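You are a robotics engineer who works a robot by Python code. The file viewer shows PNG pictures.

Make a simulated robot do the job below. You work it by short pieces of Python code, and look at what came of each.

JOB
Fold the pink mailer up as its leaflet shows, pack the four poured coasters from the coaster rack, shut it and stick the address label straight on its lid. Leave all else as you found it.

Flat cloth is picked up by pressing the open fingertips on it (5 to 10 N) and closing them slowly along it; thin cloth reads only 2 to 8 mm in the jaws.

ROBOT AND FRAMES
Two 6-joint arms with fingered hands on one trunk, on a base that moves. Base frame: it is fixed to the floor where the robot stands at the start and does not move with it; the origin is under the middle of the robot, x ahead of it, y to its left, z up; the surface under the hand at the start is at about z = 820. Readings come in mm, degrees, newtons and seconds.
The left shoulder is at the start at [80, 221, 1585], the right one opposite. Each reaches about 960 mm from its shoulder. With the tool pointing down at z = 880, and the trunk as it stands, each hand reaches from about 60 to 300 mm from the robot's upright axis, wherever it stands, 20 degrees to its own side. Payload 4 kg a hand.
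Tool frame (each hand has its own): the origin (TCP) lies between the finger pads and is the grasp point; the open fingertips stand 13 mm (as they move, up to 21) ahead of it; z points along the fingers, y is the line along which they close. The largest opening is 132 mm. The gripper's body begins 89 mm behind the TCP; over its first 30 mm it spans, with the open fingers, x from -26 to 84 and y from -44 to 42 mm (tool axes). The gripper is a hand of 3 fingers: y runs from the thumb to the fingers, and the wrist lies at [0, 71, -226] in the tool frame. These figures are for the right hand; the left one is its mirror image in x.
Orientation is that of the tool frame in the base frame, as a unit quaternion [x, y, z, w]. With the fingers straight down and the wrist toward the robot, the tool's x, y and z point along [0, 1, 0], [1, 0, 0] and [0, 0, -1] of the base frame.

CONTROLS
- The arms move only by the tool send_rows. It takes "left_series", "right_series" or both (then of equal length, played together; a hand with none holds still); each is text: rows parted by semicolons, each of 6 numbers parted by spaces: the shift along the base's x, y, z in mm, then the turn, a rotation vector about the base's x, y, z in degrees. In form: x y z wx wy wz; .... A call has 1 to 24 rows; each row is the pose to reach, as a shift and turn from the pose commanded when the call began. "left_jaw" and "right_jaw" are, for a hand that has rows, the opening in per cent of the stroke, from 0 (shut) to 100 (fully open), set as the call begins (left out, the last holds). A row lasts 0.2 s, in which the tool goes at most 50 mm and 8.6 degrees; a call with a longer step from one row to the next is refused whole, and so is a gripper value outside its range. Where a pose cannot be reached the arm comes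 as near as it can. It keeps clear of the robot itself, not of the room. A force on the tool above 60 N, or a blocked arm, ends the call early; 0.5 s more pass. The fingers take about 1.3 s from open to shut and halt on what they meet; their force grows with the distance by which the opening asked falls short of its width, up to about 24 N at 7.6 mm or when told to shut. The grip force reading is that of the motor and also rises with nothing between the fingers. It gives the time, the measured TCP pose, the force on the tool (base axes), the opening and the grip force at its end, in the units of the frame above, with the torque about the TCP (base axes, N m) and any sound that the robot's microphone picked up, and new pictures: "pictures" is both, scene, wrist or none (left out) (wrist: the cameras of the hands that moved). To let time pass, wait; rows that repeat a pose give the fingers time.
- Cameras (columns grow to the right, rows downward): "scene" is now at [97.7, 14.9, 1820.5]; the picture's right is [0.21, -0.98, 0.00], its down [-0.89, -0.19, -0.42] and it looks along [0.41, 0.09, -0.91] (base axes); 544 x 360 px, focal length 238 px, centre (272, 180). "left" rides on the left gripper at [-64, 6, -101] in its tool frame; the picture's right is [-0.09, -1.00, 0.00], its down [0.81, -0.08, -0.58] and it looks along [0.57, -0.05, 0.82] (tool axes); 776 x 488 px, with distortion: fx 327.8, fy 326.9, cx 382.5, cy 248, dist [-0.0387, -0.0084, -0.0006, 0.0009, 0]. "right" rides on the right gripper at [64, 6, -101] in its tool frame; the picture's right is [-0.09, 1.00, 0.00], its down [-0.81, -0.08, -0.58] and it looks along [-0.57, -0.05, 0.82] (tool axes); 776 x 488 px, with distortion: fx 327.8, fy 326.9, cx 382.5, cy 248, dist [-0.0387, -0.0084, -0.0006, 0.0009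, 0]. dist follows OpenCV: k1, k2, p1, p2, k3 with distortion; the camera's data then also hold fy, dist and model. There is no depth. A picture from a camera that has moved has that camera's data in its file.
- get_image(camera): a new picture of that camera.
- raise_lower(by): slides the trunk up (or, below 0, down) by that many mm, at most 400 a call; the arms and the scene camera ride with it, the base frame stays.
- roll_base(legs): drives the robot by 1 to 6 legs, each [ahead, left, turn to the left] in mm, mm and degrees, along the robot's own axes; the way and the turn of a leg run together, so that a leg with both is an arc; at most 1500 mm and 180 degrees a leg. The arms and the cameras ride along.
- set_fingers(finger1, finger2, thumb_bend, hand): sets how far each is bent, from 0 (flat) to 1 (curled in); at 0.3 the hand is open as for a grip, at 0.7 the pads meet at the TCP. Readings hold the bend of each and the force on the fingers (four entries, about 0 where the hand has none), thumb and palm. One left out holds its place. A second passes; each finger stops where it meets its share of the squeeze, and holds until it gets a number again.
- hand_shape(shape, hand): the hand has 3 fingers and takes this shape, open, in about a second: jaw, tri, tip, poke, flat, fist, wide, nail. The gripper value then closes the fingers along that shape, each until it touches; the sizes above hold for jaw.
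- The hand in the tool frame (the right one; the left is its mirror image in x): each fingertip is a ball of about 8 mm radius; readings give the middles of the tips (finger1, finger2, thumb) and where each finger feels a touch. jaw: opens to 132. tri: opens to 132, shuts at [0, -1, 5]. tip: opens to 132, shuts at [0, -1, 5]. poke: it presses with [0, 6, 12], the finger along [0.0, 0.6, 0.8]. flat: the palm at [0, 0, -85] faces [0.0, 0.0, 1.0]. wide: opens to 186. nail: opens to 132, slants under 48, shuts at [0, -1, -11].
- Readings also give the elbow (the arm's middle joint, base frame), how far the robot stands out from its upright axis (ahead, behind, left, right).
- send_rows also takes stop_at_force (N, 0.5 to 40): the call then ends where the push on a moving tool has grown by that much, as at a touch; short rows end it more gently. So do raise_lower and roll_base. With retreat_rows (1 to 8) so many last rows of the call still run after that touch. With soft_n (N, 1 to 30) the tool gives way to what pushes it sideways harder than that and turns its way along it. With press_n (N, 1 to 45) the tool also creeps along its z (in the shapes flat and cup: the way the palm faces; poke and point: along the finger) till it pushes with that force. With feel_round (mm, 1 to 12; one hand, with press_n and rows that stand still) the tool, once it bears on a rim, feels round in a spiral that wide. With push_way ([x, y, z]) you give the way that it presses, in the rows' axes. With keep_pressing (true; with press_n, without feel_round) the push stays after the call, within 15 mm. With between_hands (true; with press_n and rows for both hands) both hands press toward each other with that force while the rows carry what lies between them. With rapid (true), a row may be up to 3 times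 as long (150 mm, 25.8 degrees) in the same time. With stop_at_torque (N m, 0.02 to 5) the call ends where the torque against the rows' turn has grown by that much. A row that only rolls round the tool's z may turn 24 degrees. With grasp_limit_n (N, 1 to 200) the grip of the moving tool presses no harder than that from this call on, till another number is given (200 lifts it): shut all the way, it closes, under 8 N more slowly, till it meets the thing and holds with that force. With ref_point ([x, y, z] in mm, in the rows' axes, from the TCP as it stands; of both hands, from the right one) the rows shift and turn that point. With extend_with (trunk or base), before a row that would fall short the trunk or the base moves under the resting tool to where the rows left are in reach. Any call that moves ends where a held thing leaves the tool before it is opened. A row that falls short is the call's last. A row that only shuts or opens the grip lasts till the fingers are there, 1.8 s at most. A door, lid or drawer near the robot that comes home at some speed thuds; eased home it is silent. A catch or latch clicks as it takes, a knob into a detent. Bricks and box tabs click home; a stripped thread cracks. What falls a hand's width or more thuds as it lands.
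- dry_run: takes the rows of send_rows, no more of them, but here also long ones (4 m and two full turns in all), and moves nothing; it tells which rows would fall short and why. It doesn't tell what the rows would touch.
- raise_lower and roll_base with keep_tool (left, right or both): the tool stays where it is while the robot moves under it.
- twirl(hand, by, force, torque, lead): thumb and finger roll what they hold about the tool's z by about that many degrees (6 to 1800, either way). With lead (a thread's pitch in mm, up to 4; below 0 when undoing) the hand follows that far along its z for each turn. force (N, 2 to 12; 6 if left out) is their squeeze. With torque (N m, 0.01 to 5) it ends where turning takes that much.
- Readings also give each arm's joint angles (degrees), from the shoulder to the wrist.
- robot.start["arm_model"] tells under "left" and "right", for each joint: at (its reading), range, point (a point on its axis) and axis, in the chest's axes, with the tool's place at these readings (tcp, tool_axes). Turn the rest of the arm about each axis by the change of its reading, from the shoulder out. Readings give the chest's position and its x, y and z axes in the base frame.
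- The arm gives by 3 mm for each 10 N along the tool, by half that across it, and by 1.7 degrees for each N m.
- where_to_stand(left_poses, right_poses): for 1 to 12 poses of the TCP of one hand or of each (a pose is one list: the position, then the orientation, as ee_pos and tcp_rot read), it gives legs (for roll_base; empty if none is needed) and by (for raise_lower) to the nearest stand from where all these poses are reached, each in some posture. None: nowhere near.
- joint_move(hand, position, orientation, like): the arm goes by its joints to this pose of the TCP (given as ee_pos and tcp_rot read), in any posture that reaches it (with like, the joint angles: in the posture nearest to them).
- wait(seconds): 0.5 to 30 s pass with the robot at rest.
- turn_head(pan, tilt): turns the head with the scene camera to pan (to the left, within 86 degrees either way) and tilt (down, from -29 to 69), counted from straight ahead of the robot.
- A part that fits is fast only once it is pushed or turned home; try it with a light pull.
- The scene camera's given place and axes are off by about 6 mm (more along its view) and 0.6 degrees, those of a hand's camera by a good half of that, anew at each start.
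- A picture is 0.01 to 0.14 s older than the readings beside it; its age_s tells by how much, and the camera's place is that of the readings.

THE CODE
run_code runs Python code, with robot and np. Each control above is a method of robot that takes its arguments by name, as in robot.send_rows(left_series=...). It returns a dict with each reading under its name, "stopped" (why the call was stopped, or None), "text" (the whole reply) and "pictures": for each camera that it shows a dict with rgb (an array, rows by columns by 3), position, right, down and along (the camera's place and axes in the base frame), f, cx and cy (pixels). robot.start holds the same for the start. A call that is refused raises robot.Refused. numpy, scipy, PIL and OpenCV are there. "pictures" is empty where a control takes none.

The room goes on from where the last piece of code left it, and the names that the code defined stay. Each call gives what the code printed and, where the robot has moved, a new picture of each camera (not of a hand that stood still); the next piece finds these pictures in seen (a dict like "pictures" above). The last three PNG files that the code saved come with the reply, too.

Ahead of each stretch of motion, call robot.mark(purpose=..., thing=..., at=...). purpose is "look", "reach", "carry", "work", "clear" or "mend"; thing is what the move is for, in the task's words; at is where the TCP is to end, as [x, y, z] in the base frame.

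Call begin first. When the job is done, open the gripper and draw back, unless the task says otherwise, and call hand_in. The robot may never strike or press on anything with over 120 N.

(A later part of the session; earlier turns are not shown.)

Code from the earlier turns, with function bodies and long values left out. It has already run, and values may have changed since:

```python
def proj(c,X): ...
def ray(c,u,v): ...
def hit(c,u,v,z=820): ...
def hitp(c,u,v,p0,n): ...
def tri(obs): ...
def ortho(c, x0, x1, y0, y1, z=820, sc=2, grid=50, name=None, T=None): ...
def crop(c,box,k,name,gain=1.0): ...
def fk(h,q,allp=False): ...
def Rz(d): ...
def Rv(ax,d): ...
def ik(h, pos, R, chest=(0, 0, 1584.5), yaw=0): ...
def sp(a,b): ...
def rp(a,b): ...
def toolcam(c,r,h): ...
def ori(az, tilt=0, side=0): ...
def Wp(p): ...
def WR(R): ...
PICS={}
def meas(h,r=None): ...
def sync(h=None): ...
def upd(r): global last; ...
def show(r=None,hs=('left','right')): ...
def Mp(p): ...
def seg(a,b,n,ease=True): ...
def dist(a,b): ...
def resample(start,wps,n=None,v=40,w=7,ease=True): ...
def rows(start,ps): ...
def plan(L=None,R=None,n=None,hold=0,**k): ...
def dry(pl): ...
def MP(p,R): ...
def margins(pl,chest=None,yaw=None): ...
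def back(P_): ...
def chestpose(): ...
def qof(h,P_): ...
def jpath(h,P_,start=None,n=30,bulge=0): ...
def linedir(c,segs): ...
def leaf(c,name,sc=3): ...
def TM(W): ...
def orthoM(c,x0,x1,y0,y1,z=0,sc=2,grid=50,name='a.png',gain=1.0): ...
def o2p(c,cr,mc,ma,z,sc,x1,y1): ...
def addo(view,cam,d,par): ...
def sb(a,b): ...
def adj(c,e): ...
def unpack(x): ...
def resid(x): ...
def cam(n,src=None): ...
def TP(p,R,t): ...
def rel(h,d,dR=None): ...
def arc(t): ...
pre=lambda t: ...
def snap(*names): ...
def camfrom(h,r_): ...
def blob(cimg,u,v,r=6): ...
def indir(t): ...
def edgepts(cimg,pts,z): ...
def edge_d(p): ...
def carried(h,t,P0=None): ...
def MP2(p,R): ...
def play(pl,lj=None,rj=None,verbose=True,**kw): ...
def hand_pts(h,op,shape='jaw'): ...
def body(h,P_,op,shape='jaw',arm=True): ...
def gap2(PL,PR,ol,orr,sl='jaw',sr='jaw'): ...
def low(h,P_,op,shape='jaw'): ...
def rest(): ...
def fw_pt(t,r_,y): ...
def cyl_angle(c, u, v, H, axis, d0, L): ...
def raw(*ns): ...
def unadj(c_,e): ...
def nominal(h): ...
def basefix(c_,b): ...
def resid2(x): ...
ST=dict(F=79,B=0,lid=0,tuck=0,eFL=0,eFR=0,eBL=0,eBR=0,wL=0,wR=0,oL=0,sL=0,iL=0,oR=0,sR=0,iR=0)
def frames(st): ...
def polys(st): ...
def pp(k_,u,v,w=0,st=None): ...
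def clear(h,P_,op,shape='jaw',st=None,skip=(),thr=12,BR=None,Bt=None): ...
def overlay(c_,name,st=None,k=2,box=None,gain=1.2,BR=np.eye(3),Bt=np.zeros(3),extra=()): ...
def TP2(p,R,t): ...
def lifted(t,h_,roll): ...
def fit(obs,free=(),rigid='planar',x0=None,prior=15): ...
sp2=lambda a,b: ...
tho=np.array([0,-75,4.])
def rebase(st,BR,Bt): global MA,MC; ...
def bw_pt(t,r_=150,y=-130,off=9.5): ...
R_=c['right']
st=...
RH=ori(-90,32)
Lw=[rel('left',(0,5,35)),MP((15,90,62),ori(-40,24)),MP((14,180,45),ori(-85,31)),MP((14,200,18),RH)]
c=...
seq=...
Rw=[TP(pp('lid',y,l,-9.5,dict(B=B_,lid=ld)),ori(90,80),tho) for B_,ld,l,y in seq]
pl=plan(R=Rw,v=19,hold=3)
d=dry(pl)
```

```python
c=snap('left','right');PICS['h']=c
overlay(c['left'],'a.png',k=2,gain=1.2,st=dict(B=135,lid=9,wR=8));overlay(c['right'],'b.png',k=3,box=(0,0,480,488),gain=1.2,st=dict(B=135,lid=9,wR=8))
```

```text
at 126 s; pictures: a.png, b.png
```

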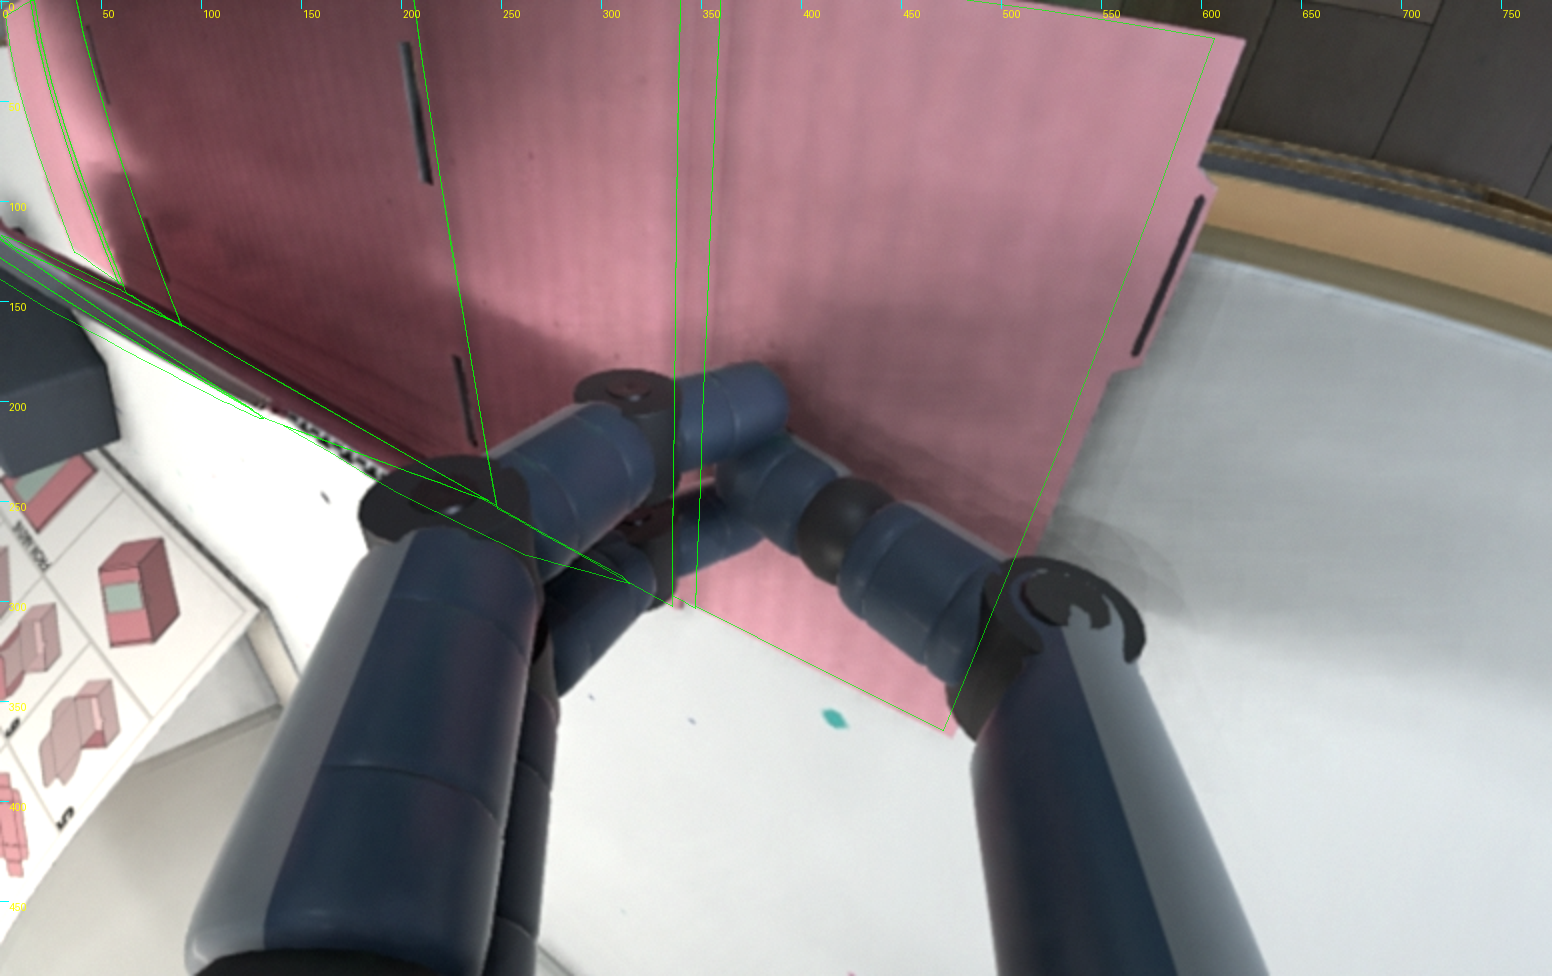

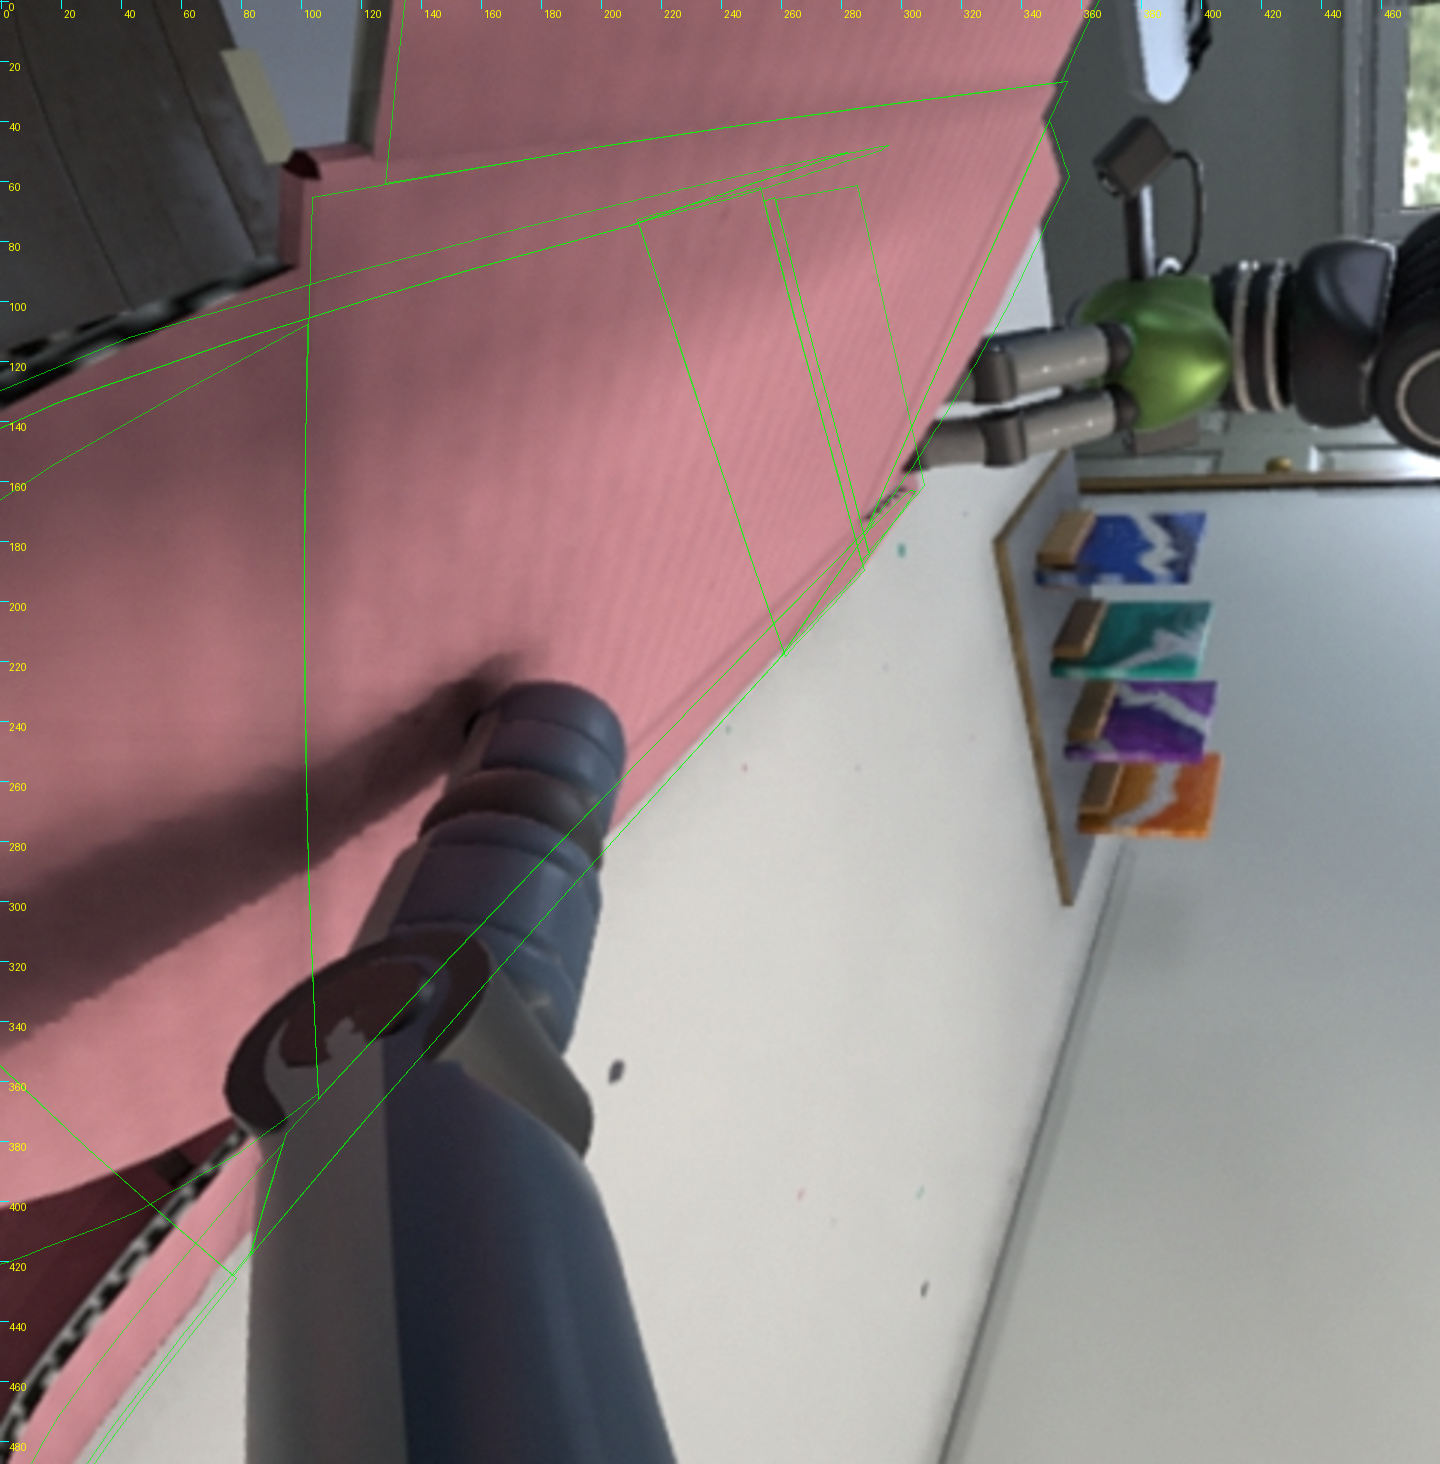

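```python
robot.mark(purpose='work',thing='pink mailer, back wall',at=list(rel('right',(-2.5,0,-3.5))[0]))
r=play({'right':[rel('right',(-1.5,0,-2))]+[rel('right',(-2.5,0,-3.5))]*5})
seq=[(124,6,62,-72),(110,4,72,-72),(95,2,81,-74),(80,0,81,-78),(68,0,81,-90)]
Rw=[TP(pp('lid',y,l,-9.5,dict(B=B_,lid=ld)),ori(90,80),tho) for B_,ld,l,y in seq]+[TP((135,-185,130),ori(90,78),tho)]
robot.mark(purpose='clear',thing='pink mailer, back wall',at=list(Rw[-1][0]))
r=play(plan(R=Rw,v=28,hold=1))
c=snap('left','right','scene')
overlay(c['right'],'b.png',k=3,box=(0,0,500,400),gain=1.2,st=dict(B=78,lid=0,wR=8));overlay(c['scene'],'c.png',k=8,box=(210,135,360,265),gain=1,st=dict(B=78,lid=0,wR=8))
```

```text
t 127.3 stopped: None
  right W [408.1 163.9 984.4] M [-24.  -61.8 162.1] err [-0.3  1.2  0.7] 0.3deg F [1.2 0.5 1.2] open 131.8 grip 0.0 [0.1, 0.0, 0.0, 0.0, 2.6, 0.1]
     tipsM [array([-36.6, -44.2, 234. ]), array([-12.1, -42.7, 233.9]), array([-24.1, -70.6,  87.7])] q [ -3. -23.   0. 102.  40. -69. -82.]
   ["right joints allow a turn about the tool's z of: [280.0, -60.0]"]
t 130.7 stopped: None
  right W [ 542.9   25.  1027.4] M [ 133.9 -173.8  205.1] err [-1.2 -0.2  0.9] 0.3deg F [ 0.9  0.8 -0.6] open 130.7 grip 0.0 [0.1, 0.0, 0.0, 0.0, 0.0, 0.0]
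     tipsM [array([ 121.3, -153.7,  276.4]), array([ 145.8, -152.2,  276.2]), array([ 133.7, -185.1,  131. ])] q [ 22.  -3.   0.  93.  38. -94. -94.]
   ["right joints allow a turn about the tool's z of: [30.0, -70.0]"]
at 131 s; pictures: scene, right, b.png, c.png
```

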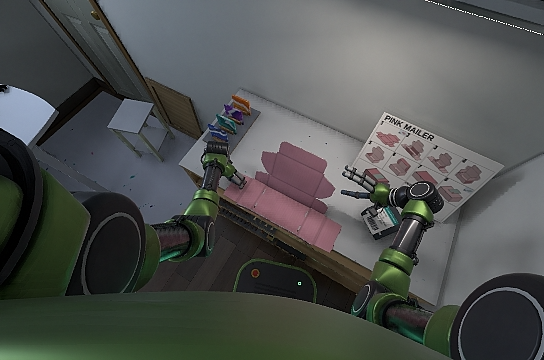

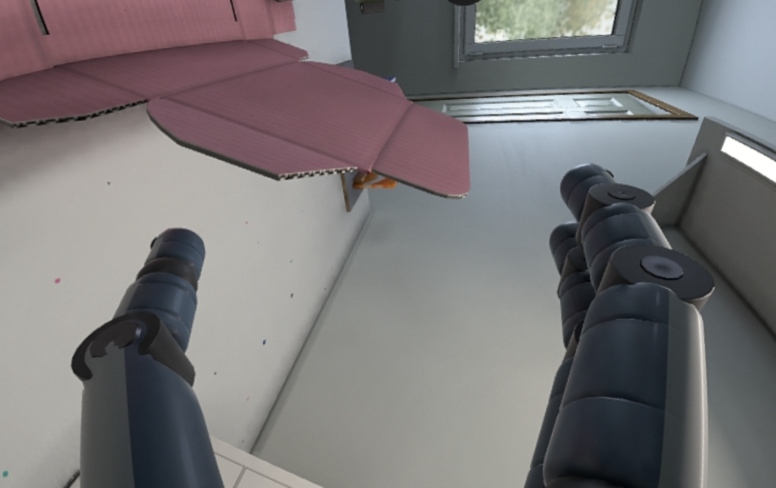

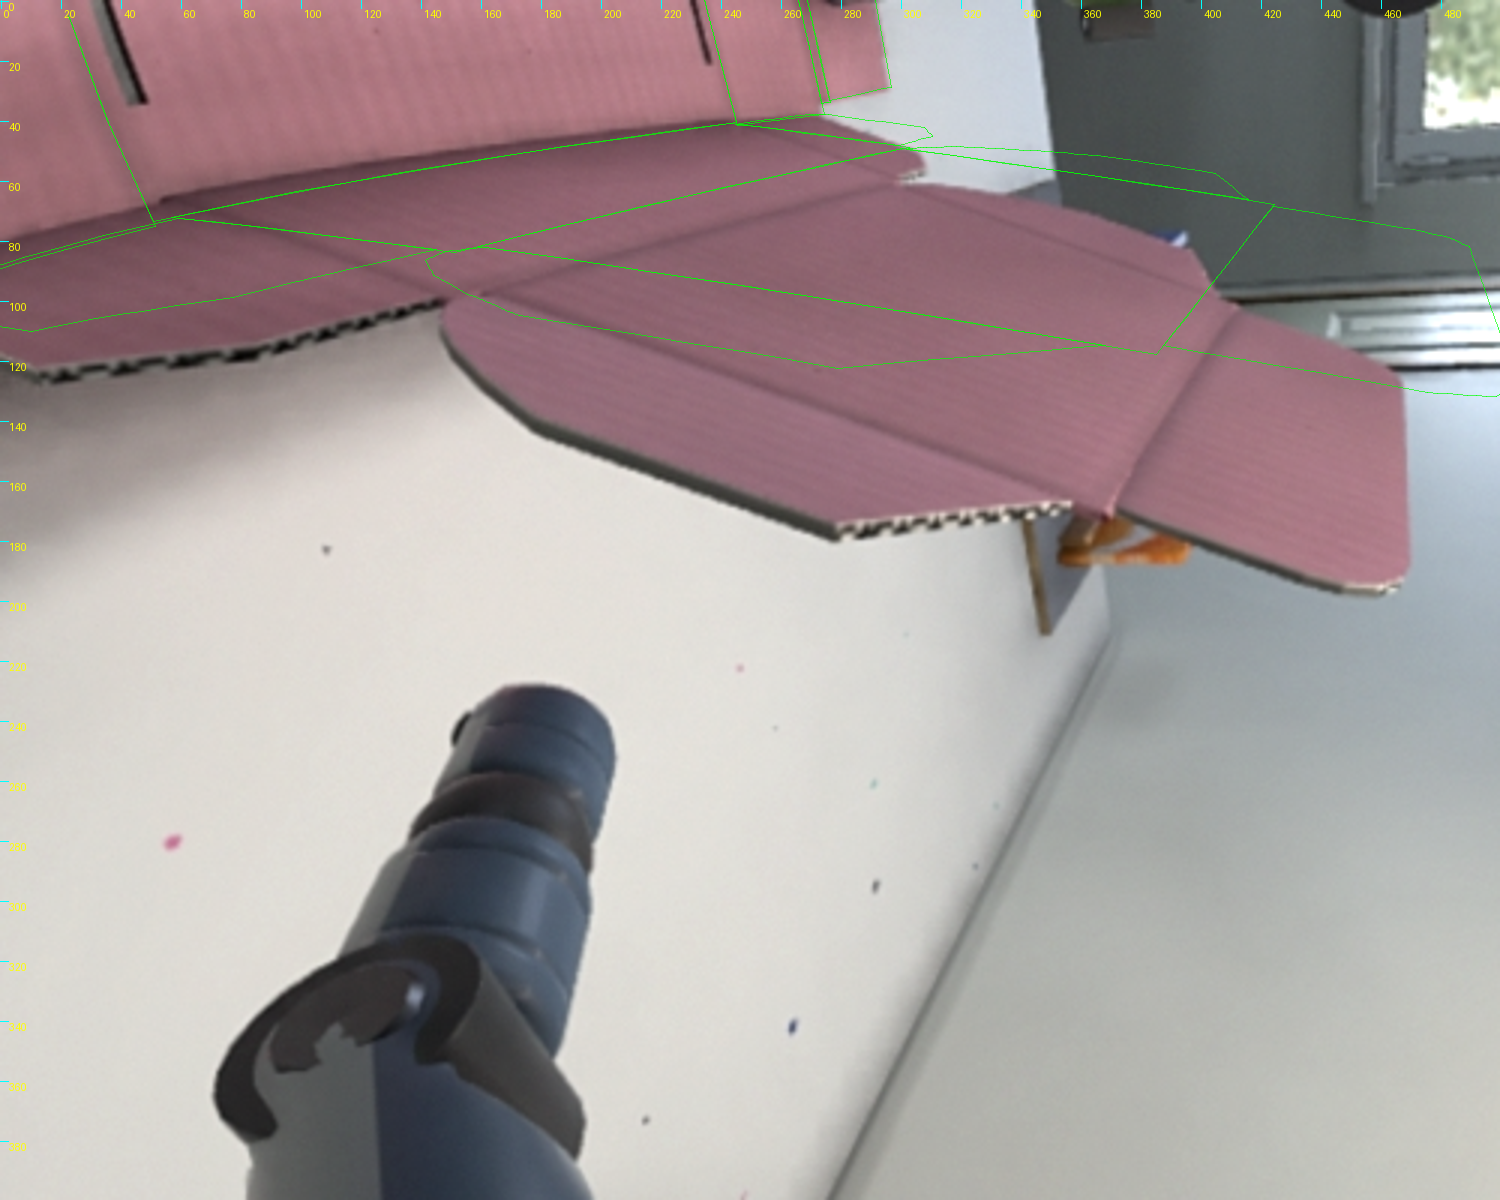

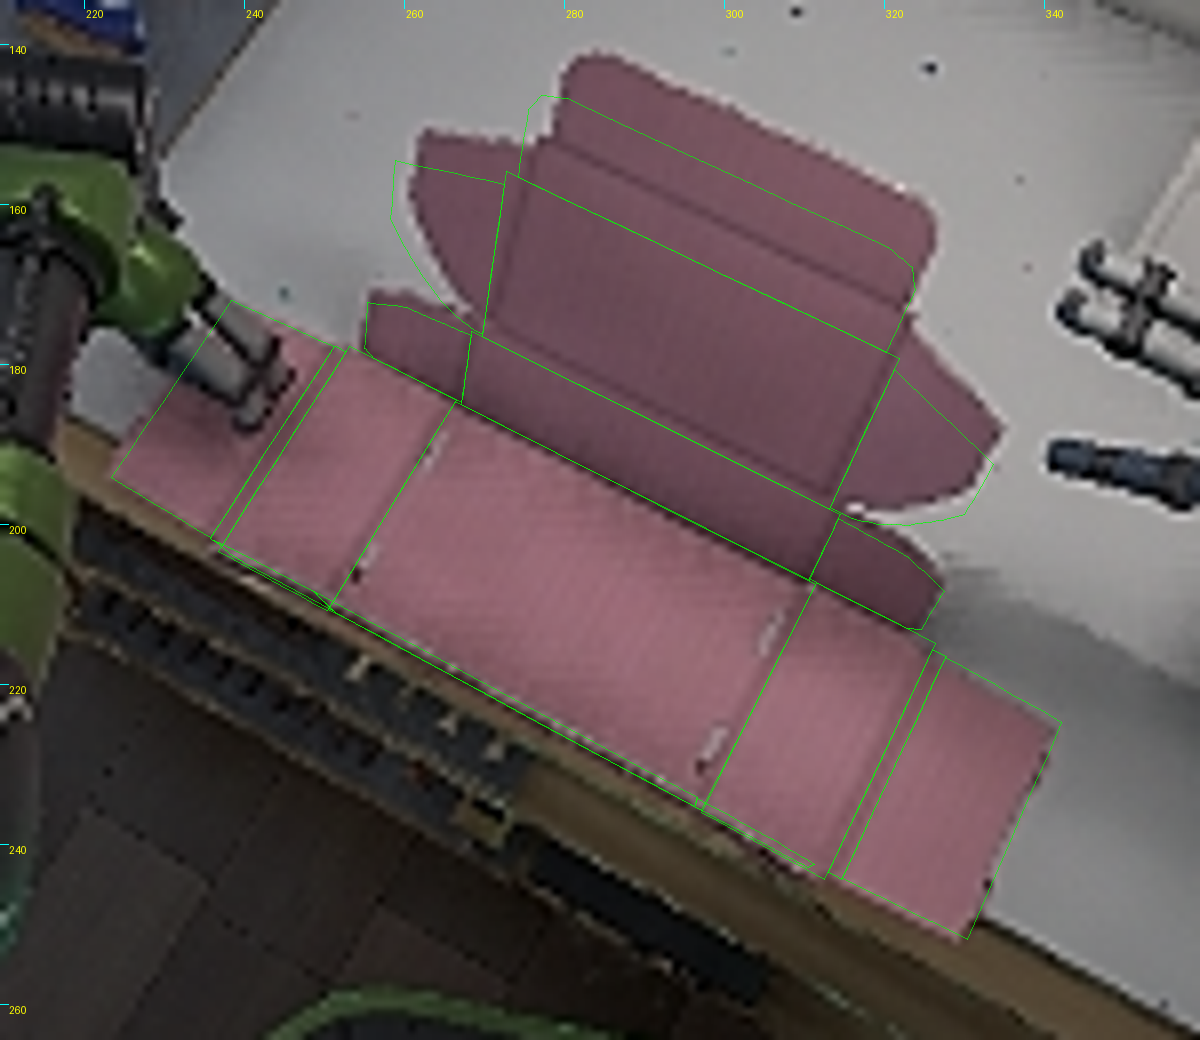

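```python
R_,S_,L_=c['right'],c['scene'],c['left']
ST.update(B=66,wR=8)
obs=[(R_,'wR',(102,58),(279,176.5)),(R_,'wR',(58,58),(179,141)),(R_,'wR',(122,0),(357,168)),(R_,'lid',(-99,131),(369,171)),(R_,'wL',(102,58,1),(396,83)),(R_,'lid',(99,131,1),(412,102)),(R_,'wL',(1.5,0,1),(299,60.5)),(R_,'floor',(-102,49,1),(45.5,34.5)),(R_,'floor',(102,49,1),(236,21)),(R_,'iL',(61,65.5,1),(296,29)),(R_,'eBR',(62,39),(84,116)),
(S_,'floor',(-102,35,1),sp2(771,634)),(S_,'floor',(102,35,1),sp2(437,448)),(S_,'iR',(61,65.5,1),sp2(1056,725)),(S_,'wR',(102,58),sp2(1005,432)),(S_,'wL',(102,58),sp2(420,130)),(L_,'floor',(102,21,1),(228,178)),(L_,'floor',(102,-21,1),(213,92))]
st,BR,Bt=fit(obs,('B','lid','wR','wL'),'planar',prior=100);rebase(st,BR,Bt)
```

```text
fit [-2.2  1.9 -0.8] {'B': 66.2, 'lid': 2.7, 'wR': 11.9, 'wL': 1.4} res [0.4 1.4 0.3 2.1 2.2 2.6 1.2 2.  1.  1.3 1.8 0.2 1.4 1.2 0.5 0.9 1.1 0.8]
[441.2 222.5 822.3] -11.325391175676208
at 131 s; pictures: none, as the robot has not moved
```

```python
RW=ori(90,80)
Rw=[TP(pp('lid',-100,81,-22,dict(B=66,lid=2)),RW,tho)]+[TP(pp('lid',y,l,-9.5,dict(B=B_,lid=ld)),RW,tho) for B_,ld,l,y in [(72,3,81,-76),(88,6,80,-72),(103,7,72,-70),(115,6,32,-68),(126,4,5,-66)]]+[TP(pp('B',-65,60,-9.5,dict(B=134)),RW,tho),TP(pp('B',-65,57,-9.5,dict(B=139)),RW,tho)]
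Rw=[TP((152,-180,128),ori(90,79),tho)]+Rw
for a,B_ in zip(Rw,(66,66,72,88,103,115,126,134,139)): print(B_,clear('right',a,132,st=dict(B=B_,lid=5 if B_>66 else 2.7),thr=10))
pl=plan(R=Rw,v=20,hold=2);margins(pl);d=dry(pl);print(len(pl['right']))
if 'every row is in reach' in d['text']:
    robot.mark(purpose='mend',thing='pink mailer, back wall',at=list(Rw[-1][0]))
    r=play(pl);show(r,('left',))
    c=snap('left','right')
    overlay(c['left'],'a.png',k=3,box=(0,0,400,340),gain=1.2,st=dict(B=139,lid=3));overlay(c['right'],'b.png',k=3,box=(0,0,480,488),gain=1.2,st=dict(B=139,lid=3))
```

```text
66 {}
66 {}
72 {'lid': (0, 't_dist'), 'wR': (-1, 't_mid')}
88 {'lid': (-2, 't_mid'), 'wR': (-2, 't_mid')}
103 {'lid': (-2, 't_dist'), 'wR': (-1, 't_mid')}
115 {'lid': (0, 't_dist'), 'wR': (3, 't_mid')}
126 {'B': (2, 't_dist'), 'lid': (1, 't_dist'), 'wR': (5, 't_mid')}
134 {'B': (1, 't_dist'), 'lid': (4, 't_dist'), 'eBR': (8, 't_mid'), 'wR': (6, 't_mid')}
139 {'B': (0, 't_dist'), 'lid': (6, 't_dist'), 'eBR': (9, 't_mid'), 'wR': (8, 't_mid')}
right [23, 24, 25, 27, 29, 30, 31, 32, 32, 32, 34, 37, 39, 42, 44, 46, 48, 49, 49, 49]
every row is in reach
right fingertips at the last pose, as now bent (base frame): [[453.0, 182.0, 1013.0], [476.0, 178.0, 1013.0], [459.0, 153.0, 866.0]]
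20
t 135.2 stopped: None
  right W [462.2 161.  942.6] M [ 32.7 -56.2 120.3] err [ 1.9 -0.6  0.2] 0.6deg F [2.  0.7 6.8] open 131.7 grip 0.1 [0.0, 0.0, 0.0, 0.0, 5.7, 0.1]
     tipsM [array([ 19.6, -38.8, 192.2]), array([ 44.1, -37.3, 192.2]), array([ 33. , -63.4,  47.8])] q [ -1. -14.   0.  88.  42. -66. -87.]
   ["right joints allow a turn about the tool's z of: [280.0, -60.0]"]
t 135.2 stopped: None
  left W [491.8 420.8 831.9] M [ 10.7 204.4   9.6] err [-1.4  6.4  7. ] 0.4deg F [-4.2  2.6 26.3] open 0.0 grip 5.2 [0.0, 17.8, 0.0, 0.0, 15.7, 0.0]
     tipsM [array([ -1.1, 197.5,   9.4]), array([ 22.6, 197.8,   9.6]), array([ 10.2, 203.2,   8.7])] q [  11.    8.    0.   66.   -7.  -71. -115.]
   ["right joints allow a turn about the tool's z of: [280.0, -60.0]"]
at 135 s; pictures: scene, right, a.png, b.png
```

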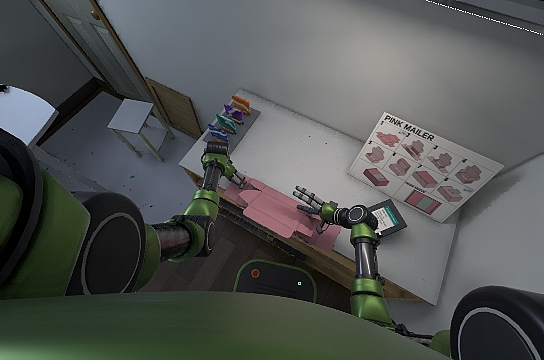

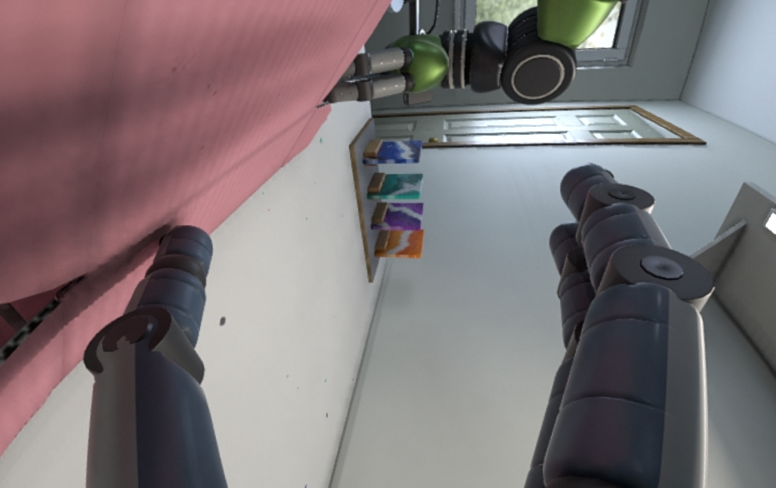

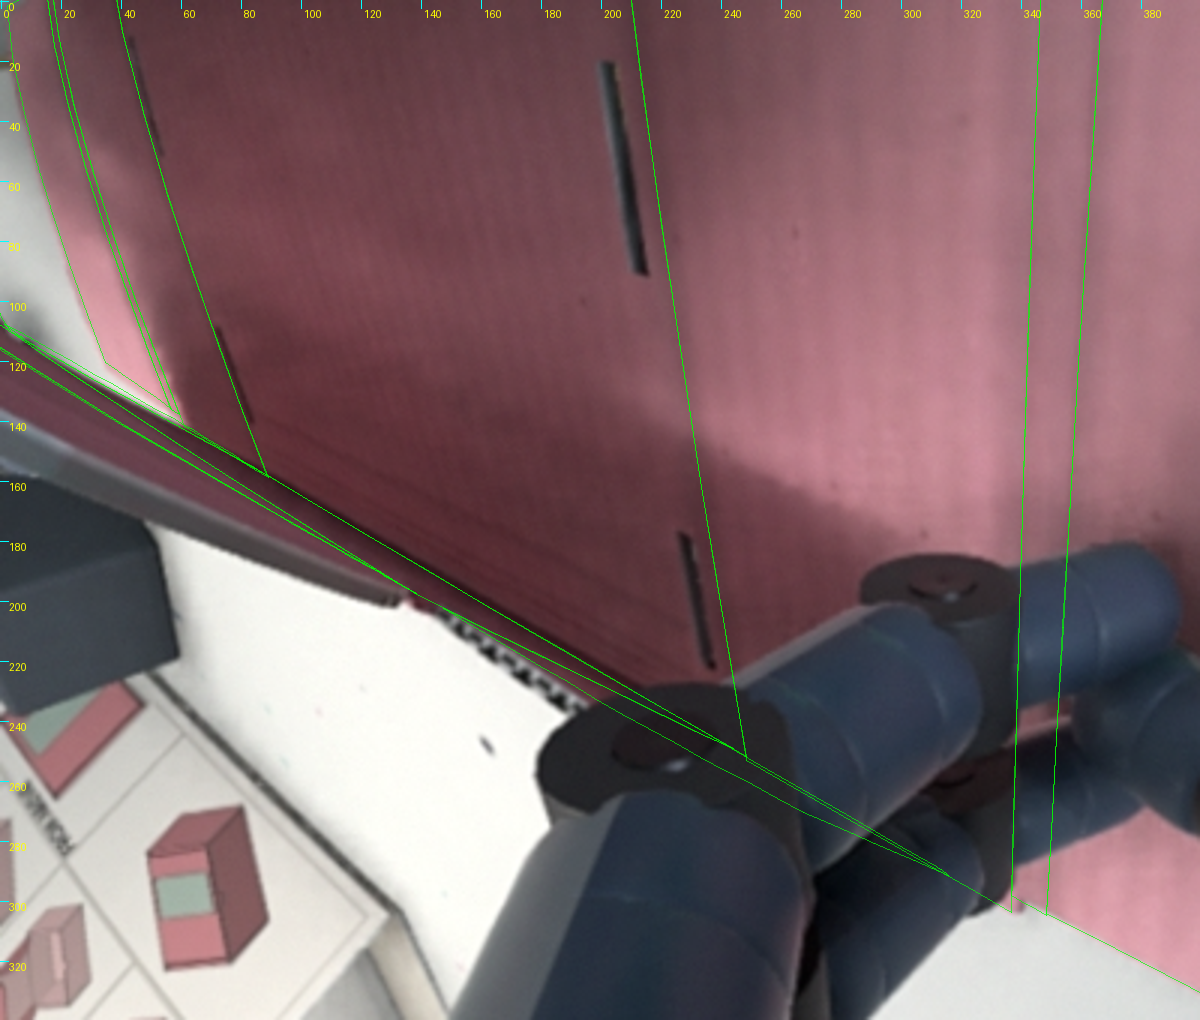

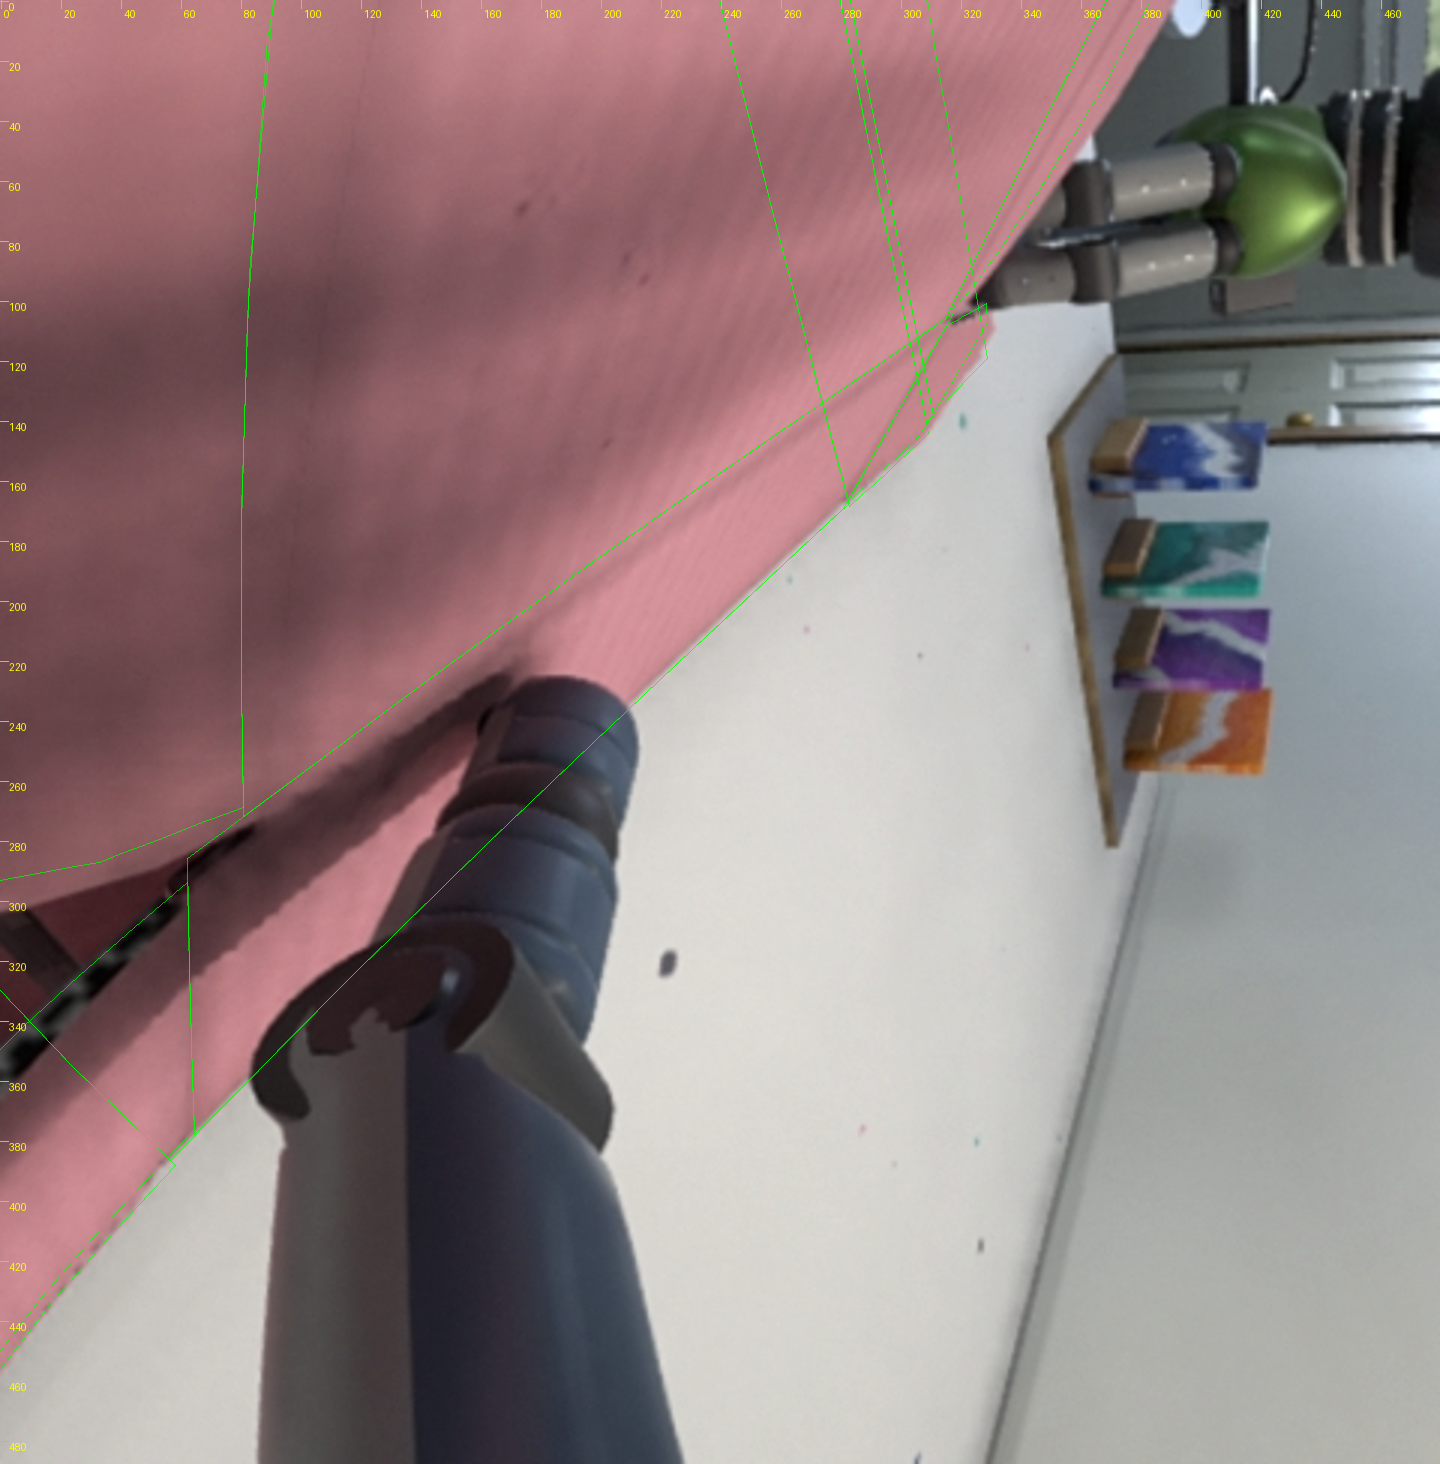

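```python
robot.mark(purpose='work',thing='pink mailer, back wall',at=list(rel('right',(-2,0,-6))[0]))
r=play({'right':[rel('right',(-1,0,-2)),rel('right',(-2,0,-4))]+[rel('right',(-2.5,0,-5.5))]*3})
r=upd(robot.wait(seconds=5));show(r,('right',))
c=snap('left');overlay(c['left'],'a.png',k=3,box=(0,0,400,340),gain=1.2,st=dict(B=141,lid=3))
Rw=[TP(pp('B',-65,60,-9.5,dict(B=130)),RW,tho)]+[TP(pp('lid',y,l,-9.5,dict(B=B_,lid=ld)),RW,tho) for B_,ld,l,y in [(122,3,10,-66),(112,3,40,-68),(100,3,74,-70),(85,2,81,-74),(70,2,81,-90)]]+[TP((135,-185,130),ori(90,78),tho)]
robot.mark(purpose='clear',thing='pink mailer, back wall',at=list(Rw[-1][0]))
r=play(plan(R=Rw,v=28,hold=1))
c=snap('left','right','scene')
overlay(c['right'],'b.png',k=3,box=(0,0,500,400),gain=1.2,st=dict(B=76))
```

```text
t 136.8 stopped: None
  right W [461.5 163.5 940.2] M [ 31.5 -53.9 117.9] err [3.6 1.4 3.3] 0.8deg F [ 2.5 -0.  10.5] open 130.7 grip 0.0 [0.1, 0.0, 0.0, 0.1, 10.0, 0.0]
     tipsM [array([ 18.1, -36.4, 189.7]), array([ 42.6, -34.9, 189.9]), array([ 32.4, -63.1,  44.1])] q [ -1. -14.   0.  87.  42. -65. -87.]
   ["right joints allow a turn about the tool's z of: [280.0, -60.0]"]
t 142.2 stopped: None
  right W [460.4 163.9 939. ] M [ 30.3 -53.7 116.7] err [2.5 1.8 2.1] 0.8deg F [3.3 1.5 6.9] open 131.5 grip 0.0 [0.0, 0.0, 0.0, 0.1, 8.4, 0.0]
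     tipsM [array([ 17.1, -36.6, 188.6]), array([ 41.6, -35.2, 188.8]), array([ 31.2, -62.4,  42.8])] q [ -1. -14.   0.  87.  43. -65. -88.]
t 145.3 stopped: None
  right W [ 541.1   26.3 1026.3] M [ 136.5 -172.8  204. ] err [ 1.6  0.2 -0.2] 0.4deg F [ 0.7  0.9 -0.3] open 131.5 grip 0.0 [0.0, 0.0, 0.0, 0.0, 0.0, 0.0]
     tipsM [array([ 124.1, -152.8,  275.3]), array([ 148.6, -151.2,  275.1]), array([ 135.8, -184.5,  129.5])] q [ 22.  -4.   0.  94.  38. -94. -94.]
   ["right joints allow a turn about the tool's z of: [40.0, -70.0]"]
at 145 s; pictures: scene, right, a.png, b.png
```

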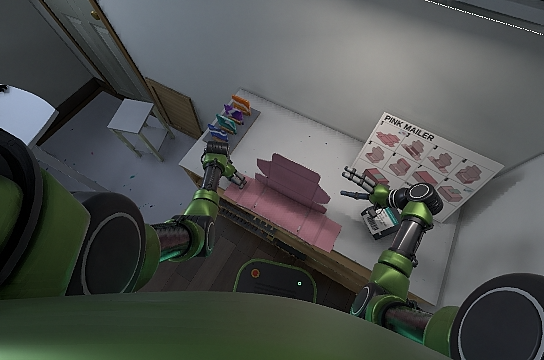

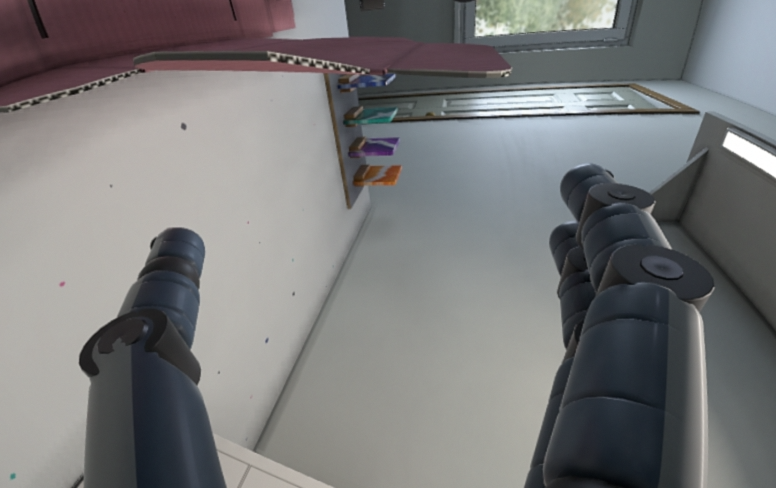

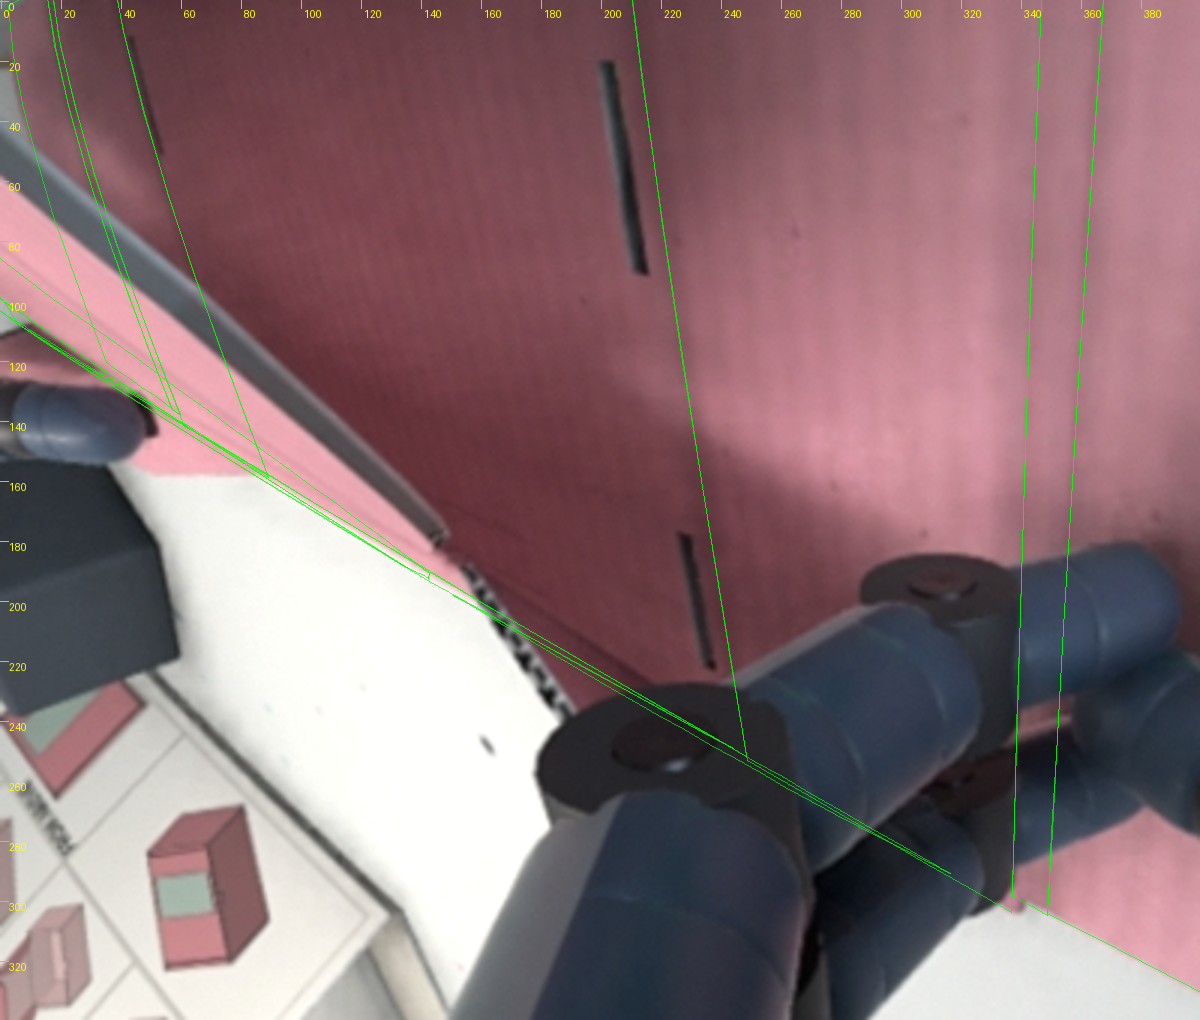

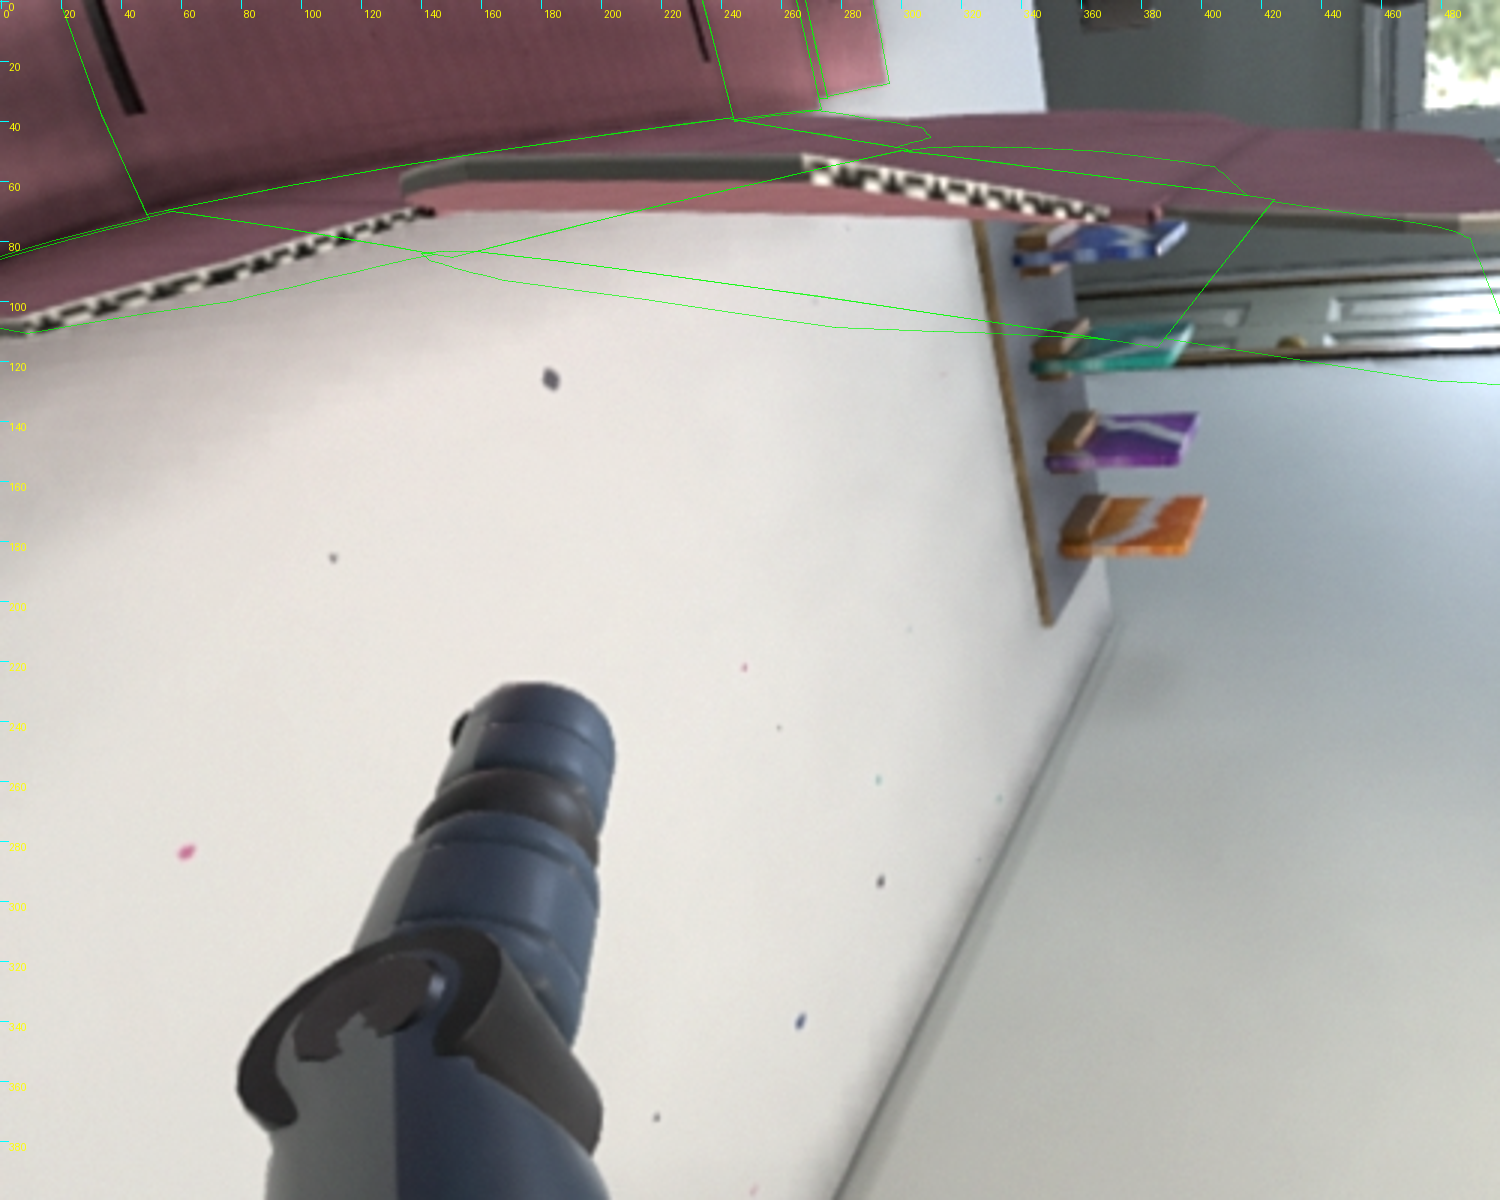

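```python
R_,S_,L_=c['right'],c['scene'],c['left']
ST.update(B=85)
obs=[(R_,'wR',(102,58),(268,55)),(R_,'wR',(122,0),(369,71)),(R_,'lid',(-99,131),(385,71.5)),(R_,'wL',(102,58,1),(400,37)),(R_,'lid',(99,131,1),(421,42)),(R_,'floor',(-102,49,1),(44.5,38)),(R_,'floor',(102,49,1),(235.5,20)),(R_,'iL',(61,65.5,1),(295.5,27.5)),(R_,'eBR',(62,39),(76,93)),(R_,'eBR',(65,0),(137,71)),(R_,'eBR',(49,62),(6,109)),(L_,'floor',(102,21,1),(227.5,177.5)),(L_,'floor',(102,-21,1),(213,91))]
st,BR,Bt=fit(obs,('B','lid','wR','wL','eBR'),'planar',prior=100);rebase(st,BR,Bt)
overlay(S_,'c.png',k=8,box=(210,135,360,265),gain=1)
RE=ori(0,0,55)
Rw=[MP((70,-230,150),ori(55,40,20)),MP((0,-225,75),RE)]
pl=plan(R=Rw,v=34,w=7);margins(pl);dry(pl);print([clear('right',a,132) for a in pl['right']])
for y,z in ((-155,28),(-76,26)): margins({'right':[MP((0,y,z),RE)]});W,r_,tg=body('right',MP((0,y,z),RE),132);print([(t,Mp(w_).round(),x) for w_,x,t in zip(W,r_,tg) if t in('wrist',)])
```

```text
fit [ 0.2 -0.6 -0. ] {'B': 82.0, 'lid': 2.5, 'wR': 11.6, 'wL': 1.2, 'eBR': -3.9} res [0.1 0.3 2.1 3.9 4.  1.2 0.3 0.7 2.3 1.8 0.7 1.3 1.4]
[441.3 221.8 822.3] -11.36355935590781
right [21, 20, 18, 16, 13, 11, 7, 4, 1, -1, -3, -4, -6, -7, -7, -8, -8]
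right hand would fall short: row 10, 11, 12, 13, 14, 15, 16, 17 (row 10: joint 5 at its end (1 is at the shoulder); short by 4.0 mm and 3.0 degrees; the last pose is in reach with the trunk moved by -650.0 mm; with extend_with the robot looks for a place from which the rows are in reach)
right fingertips at the last pose, as now bent (base frame): [[472.0, -2.0, 903.0], [470.0, -15.0, 883.0], [324.0, 20.0, 894.0]]
[{}, {}, {}, {}, {}, {}, {}, {}, {}, {}, {}, {}, {}, {}, {}, {}, {}]
right [6]
[('wrist', array([  -0., -270.,  108.]), np.float64(34.0)), ('wrist', array([  18., -287.,  121.]), np.float64(38.0)), ('wrist', array([  35., -305.,  133.]), np.float64(42.0)), ('wrist', array([  53., -323.,  145.]), np.float64(46.0)), ('wrist', array([  71., -340.,  158.]), np.float64(50.0))]
right [16]
[('wrist', array([   0., -191.,  106.]), np.float64(34.0)), ('wrist', array([  18., -208.,  119.]), np.float64(38.0)), ('wrist', array([  36., -226.,  131.]), np.float64(42.0)), ('wrist', array([  53., -244.,  143.]), np.float64(46.0)), ('wrist', array([  71., -261.,  156.]), np.float64(50.0))]
at 145 s; pictures: scene, c.png
```

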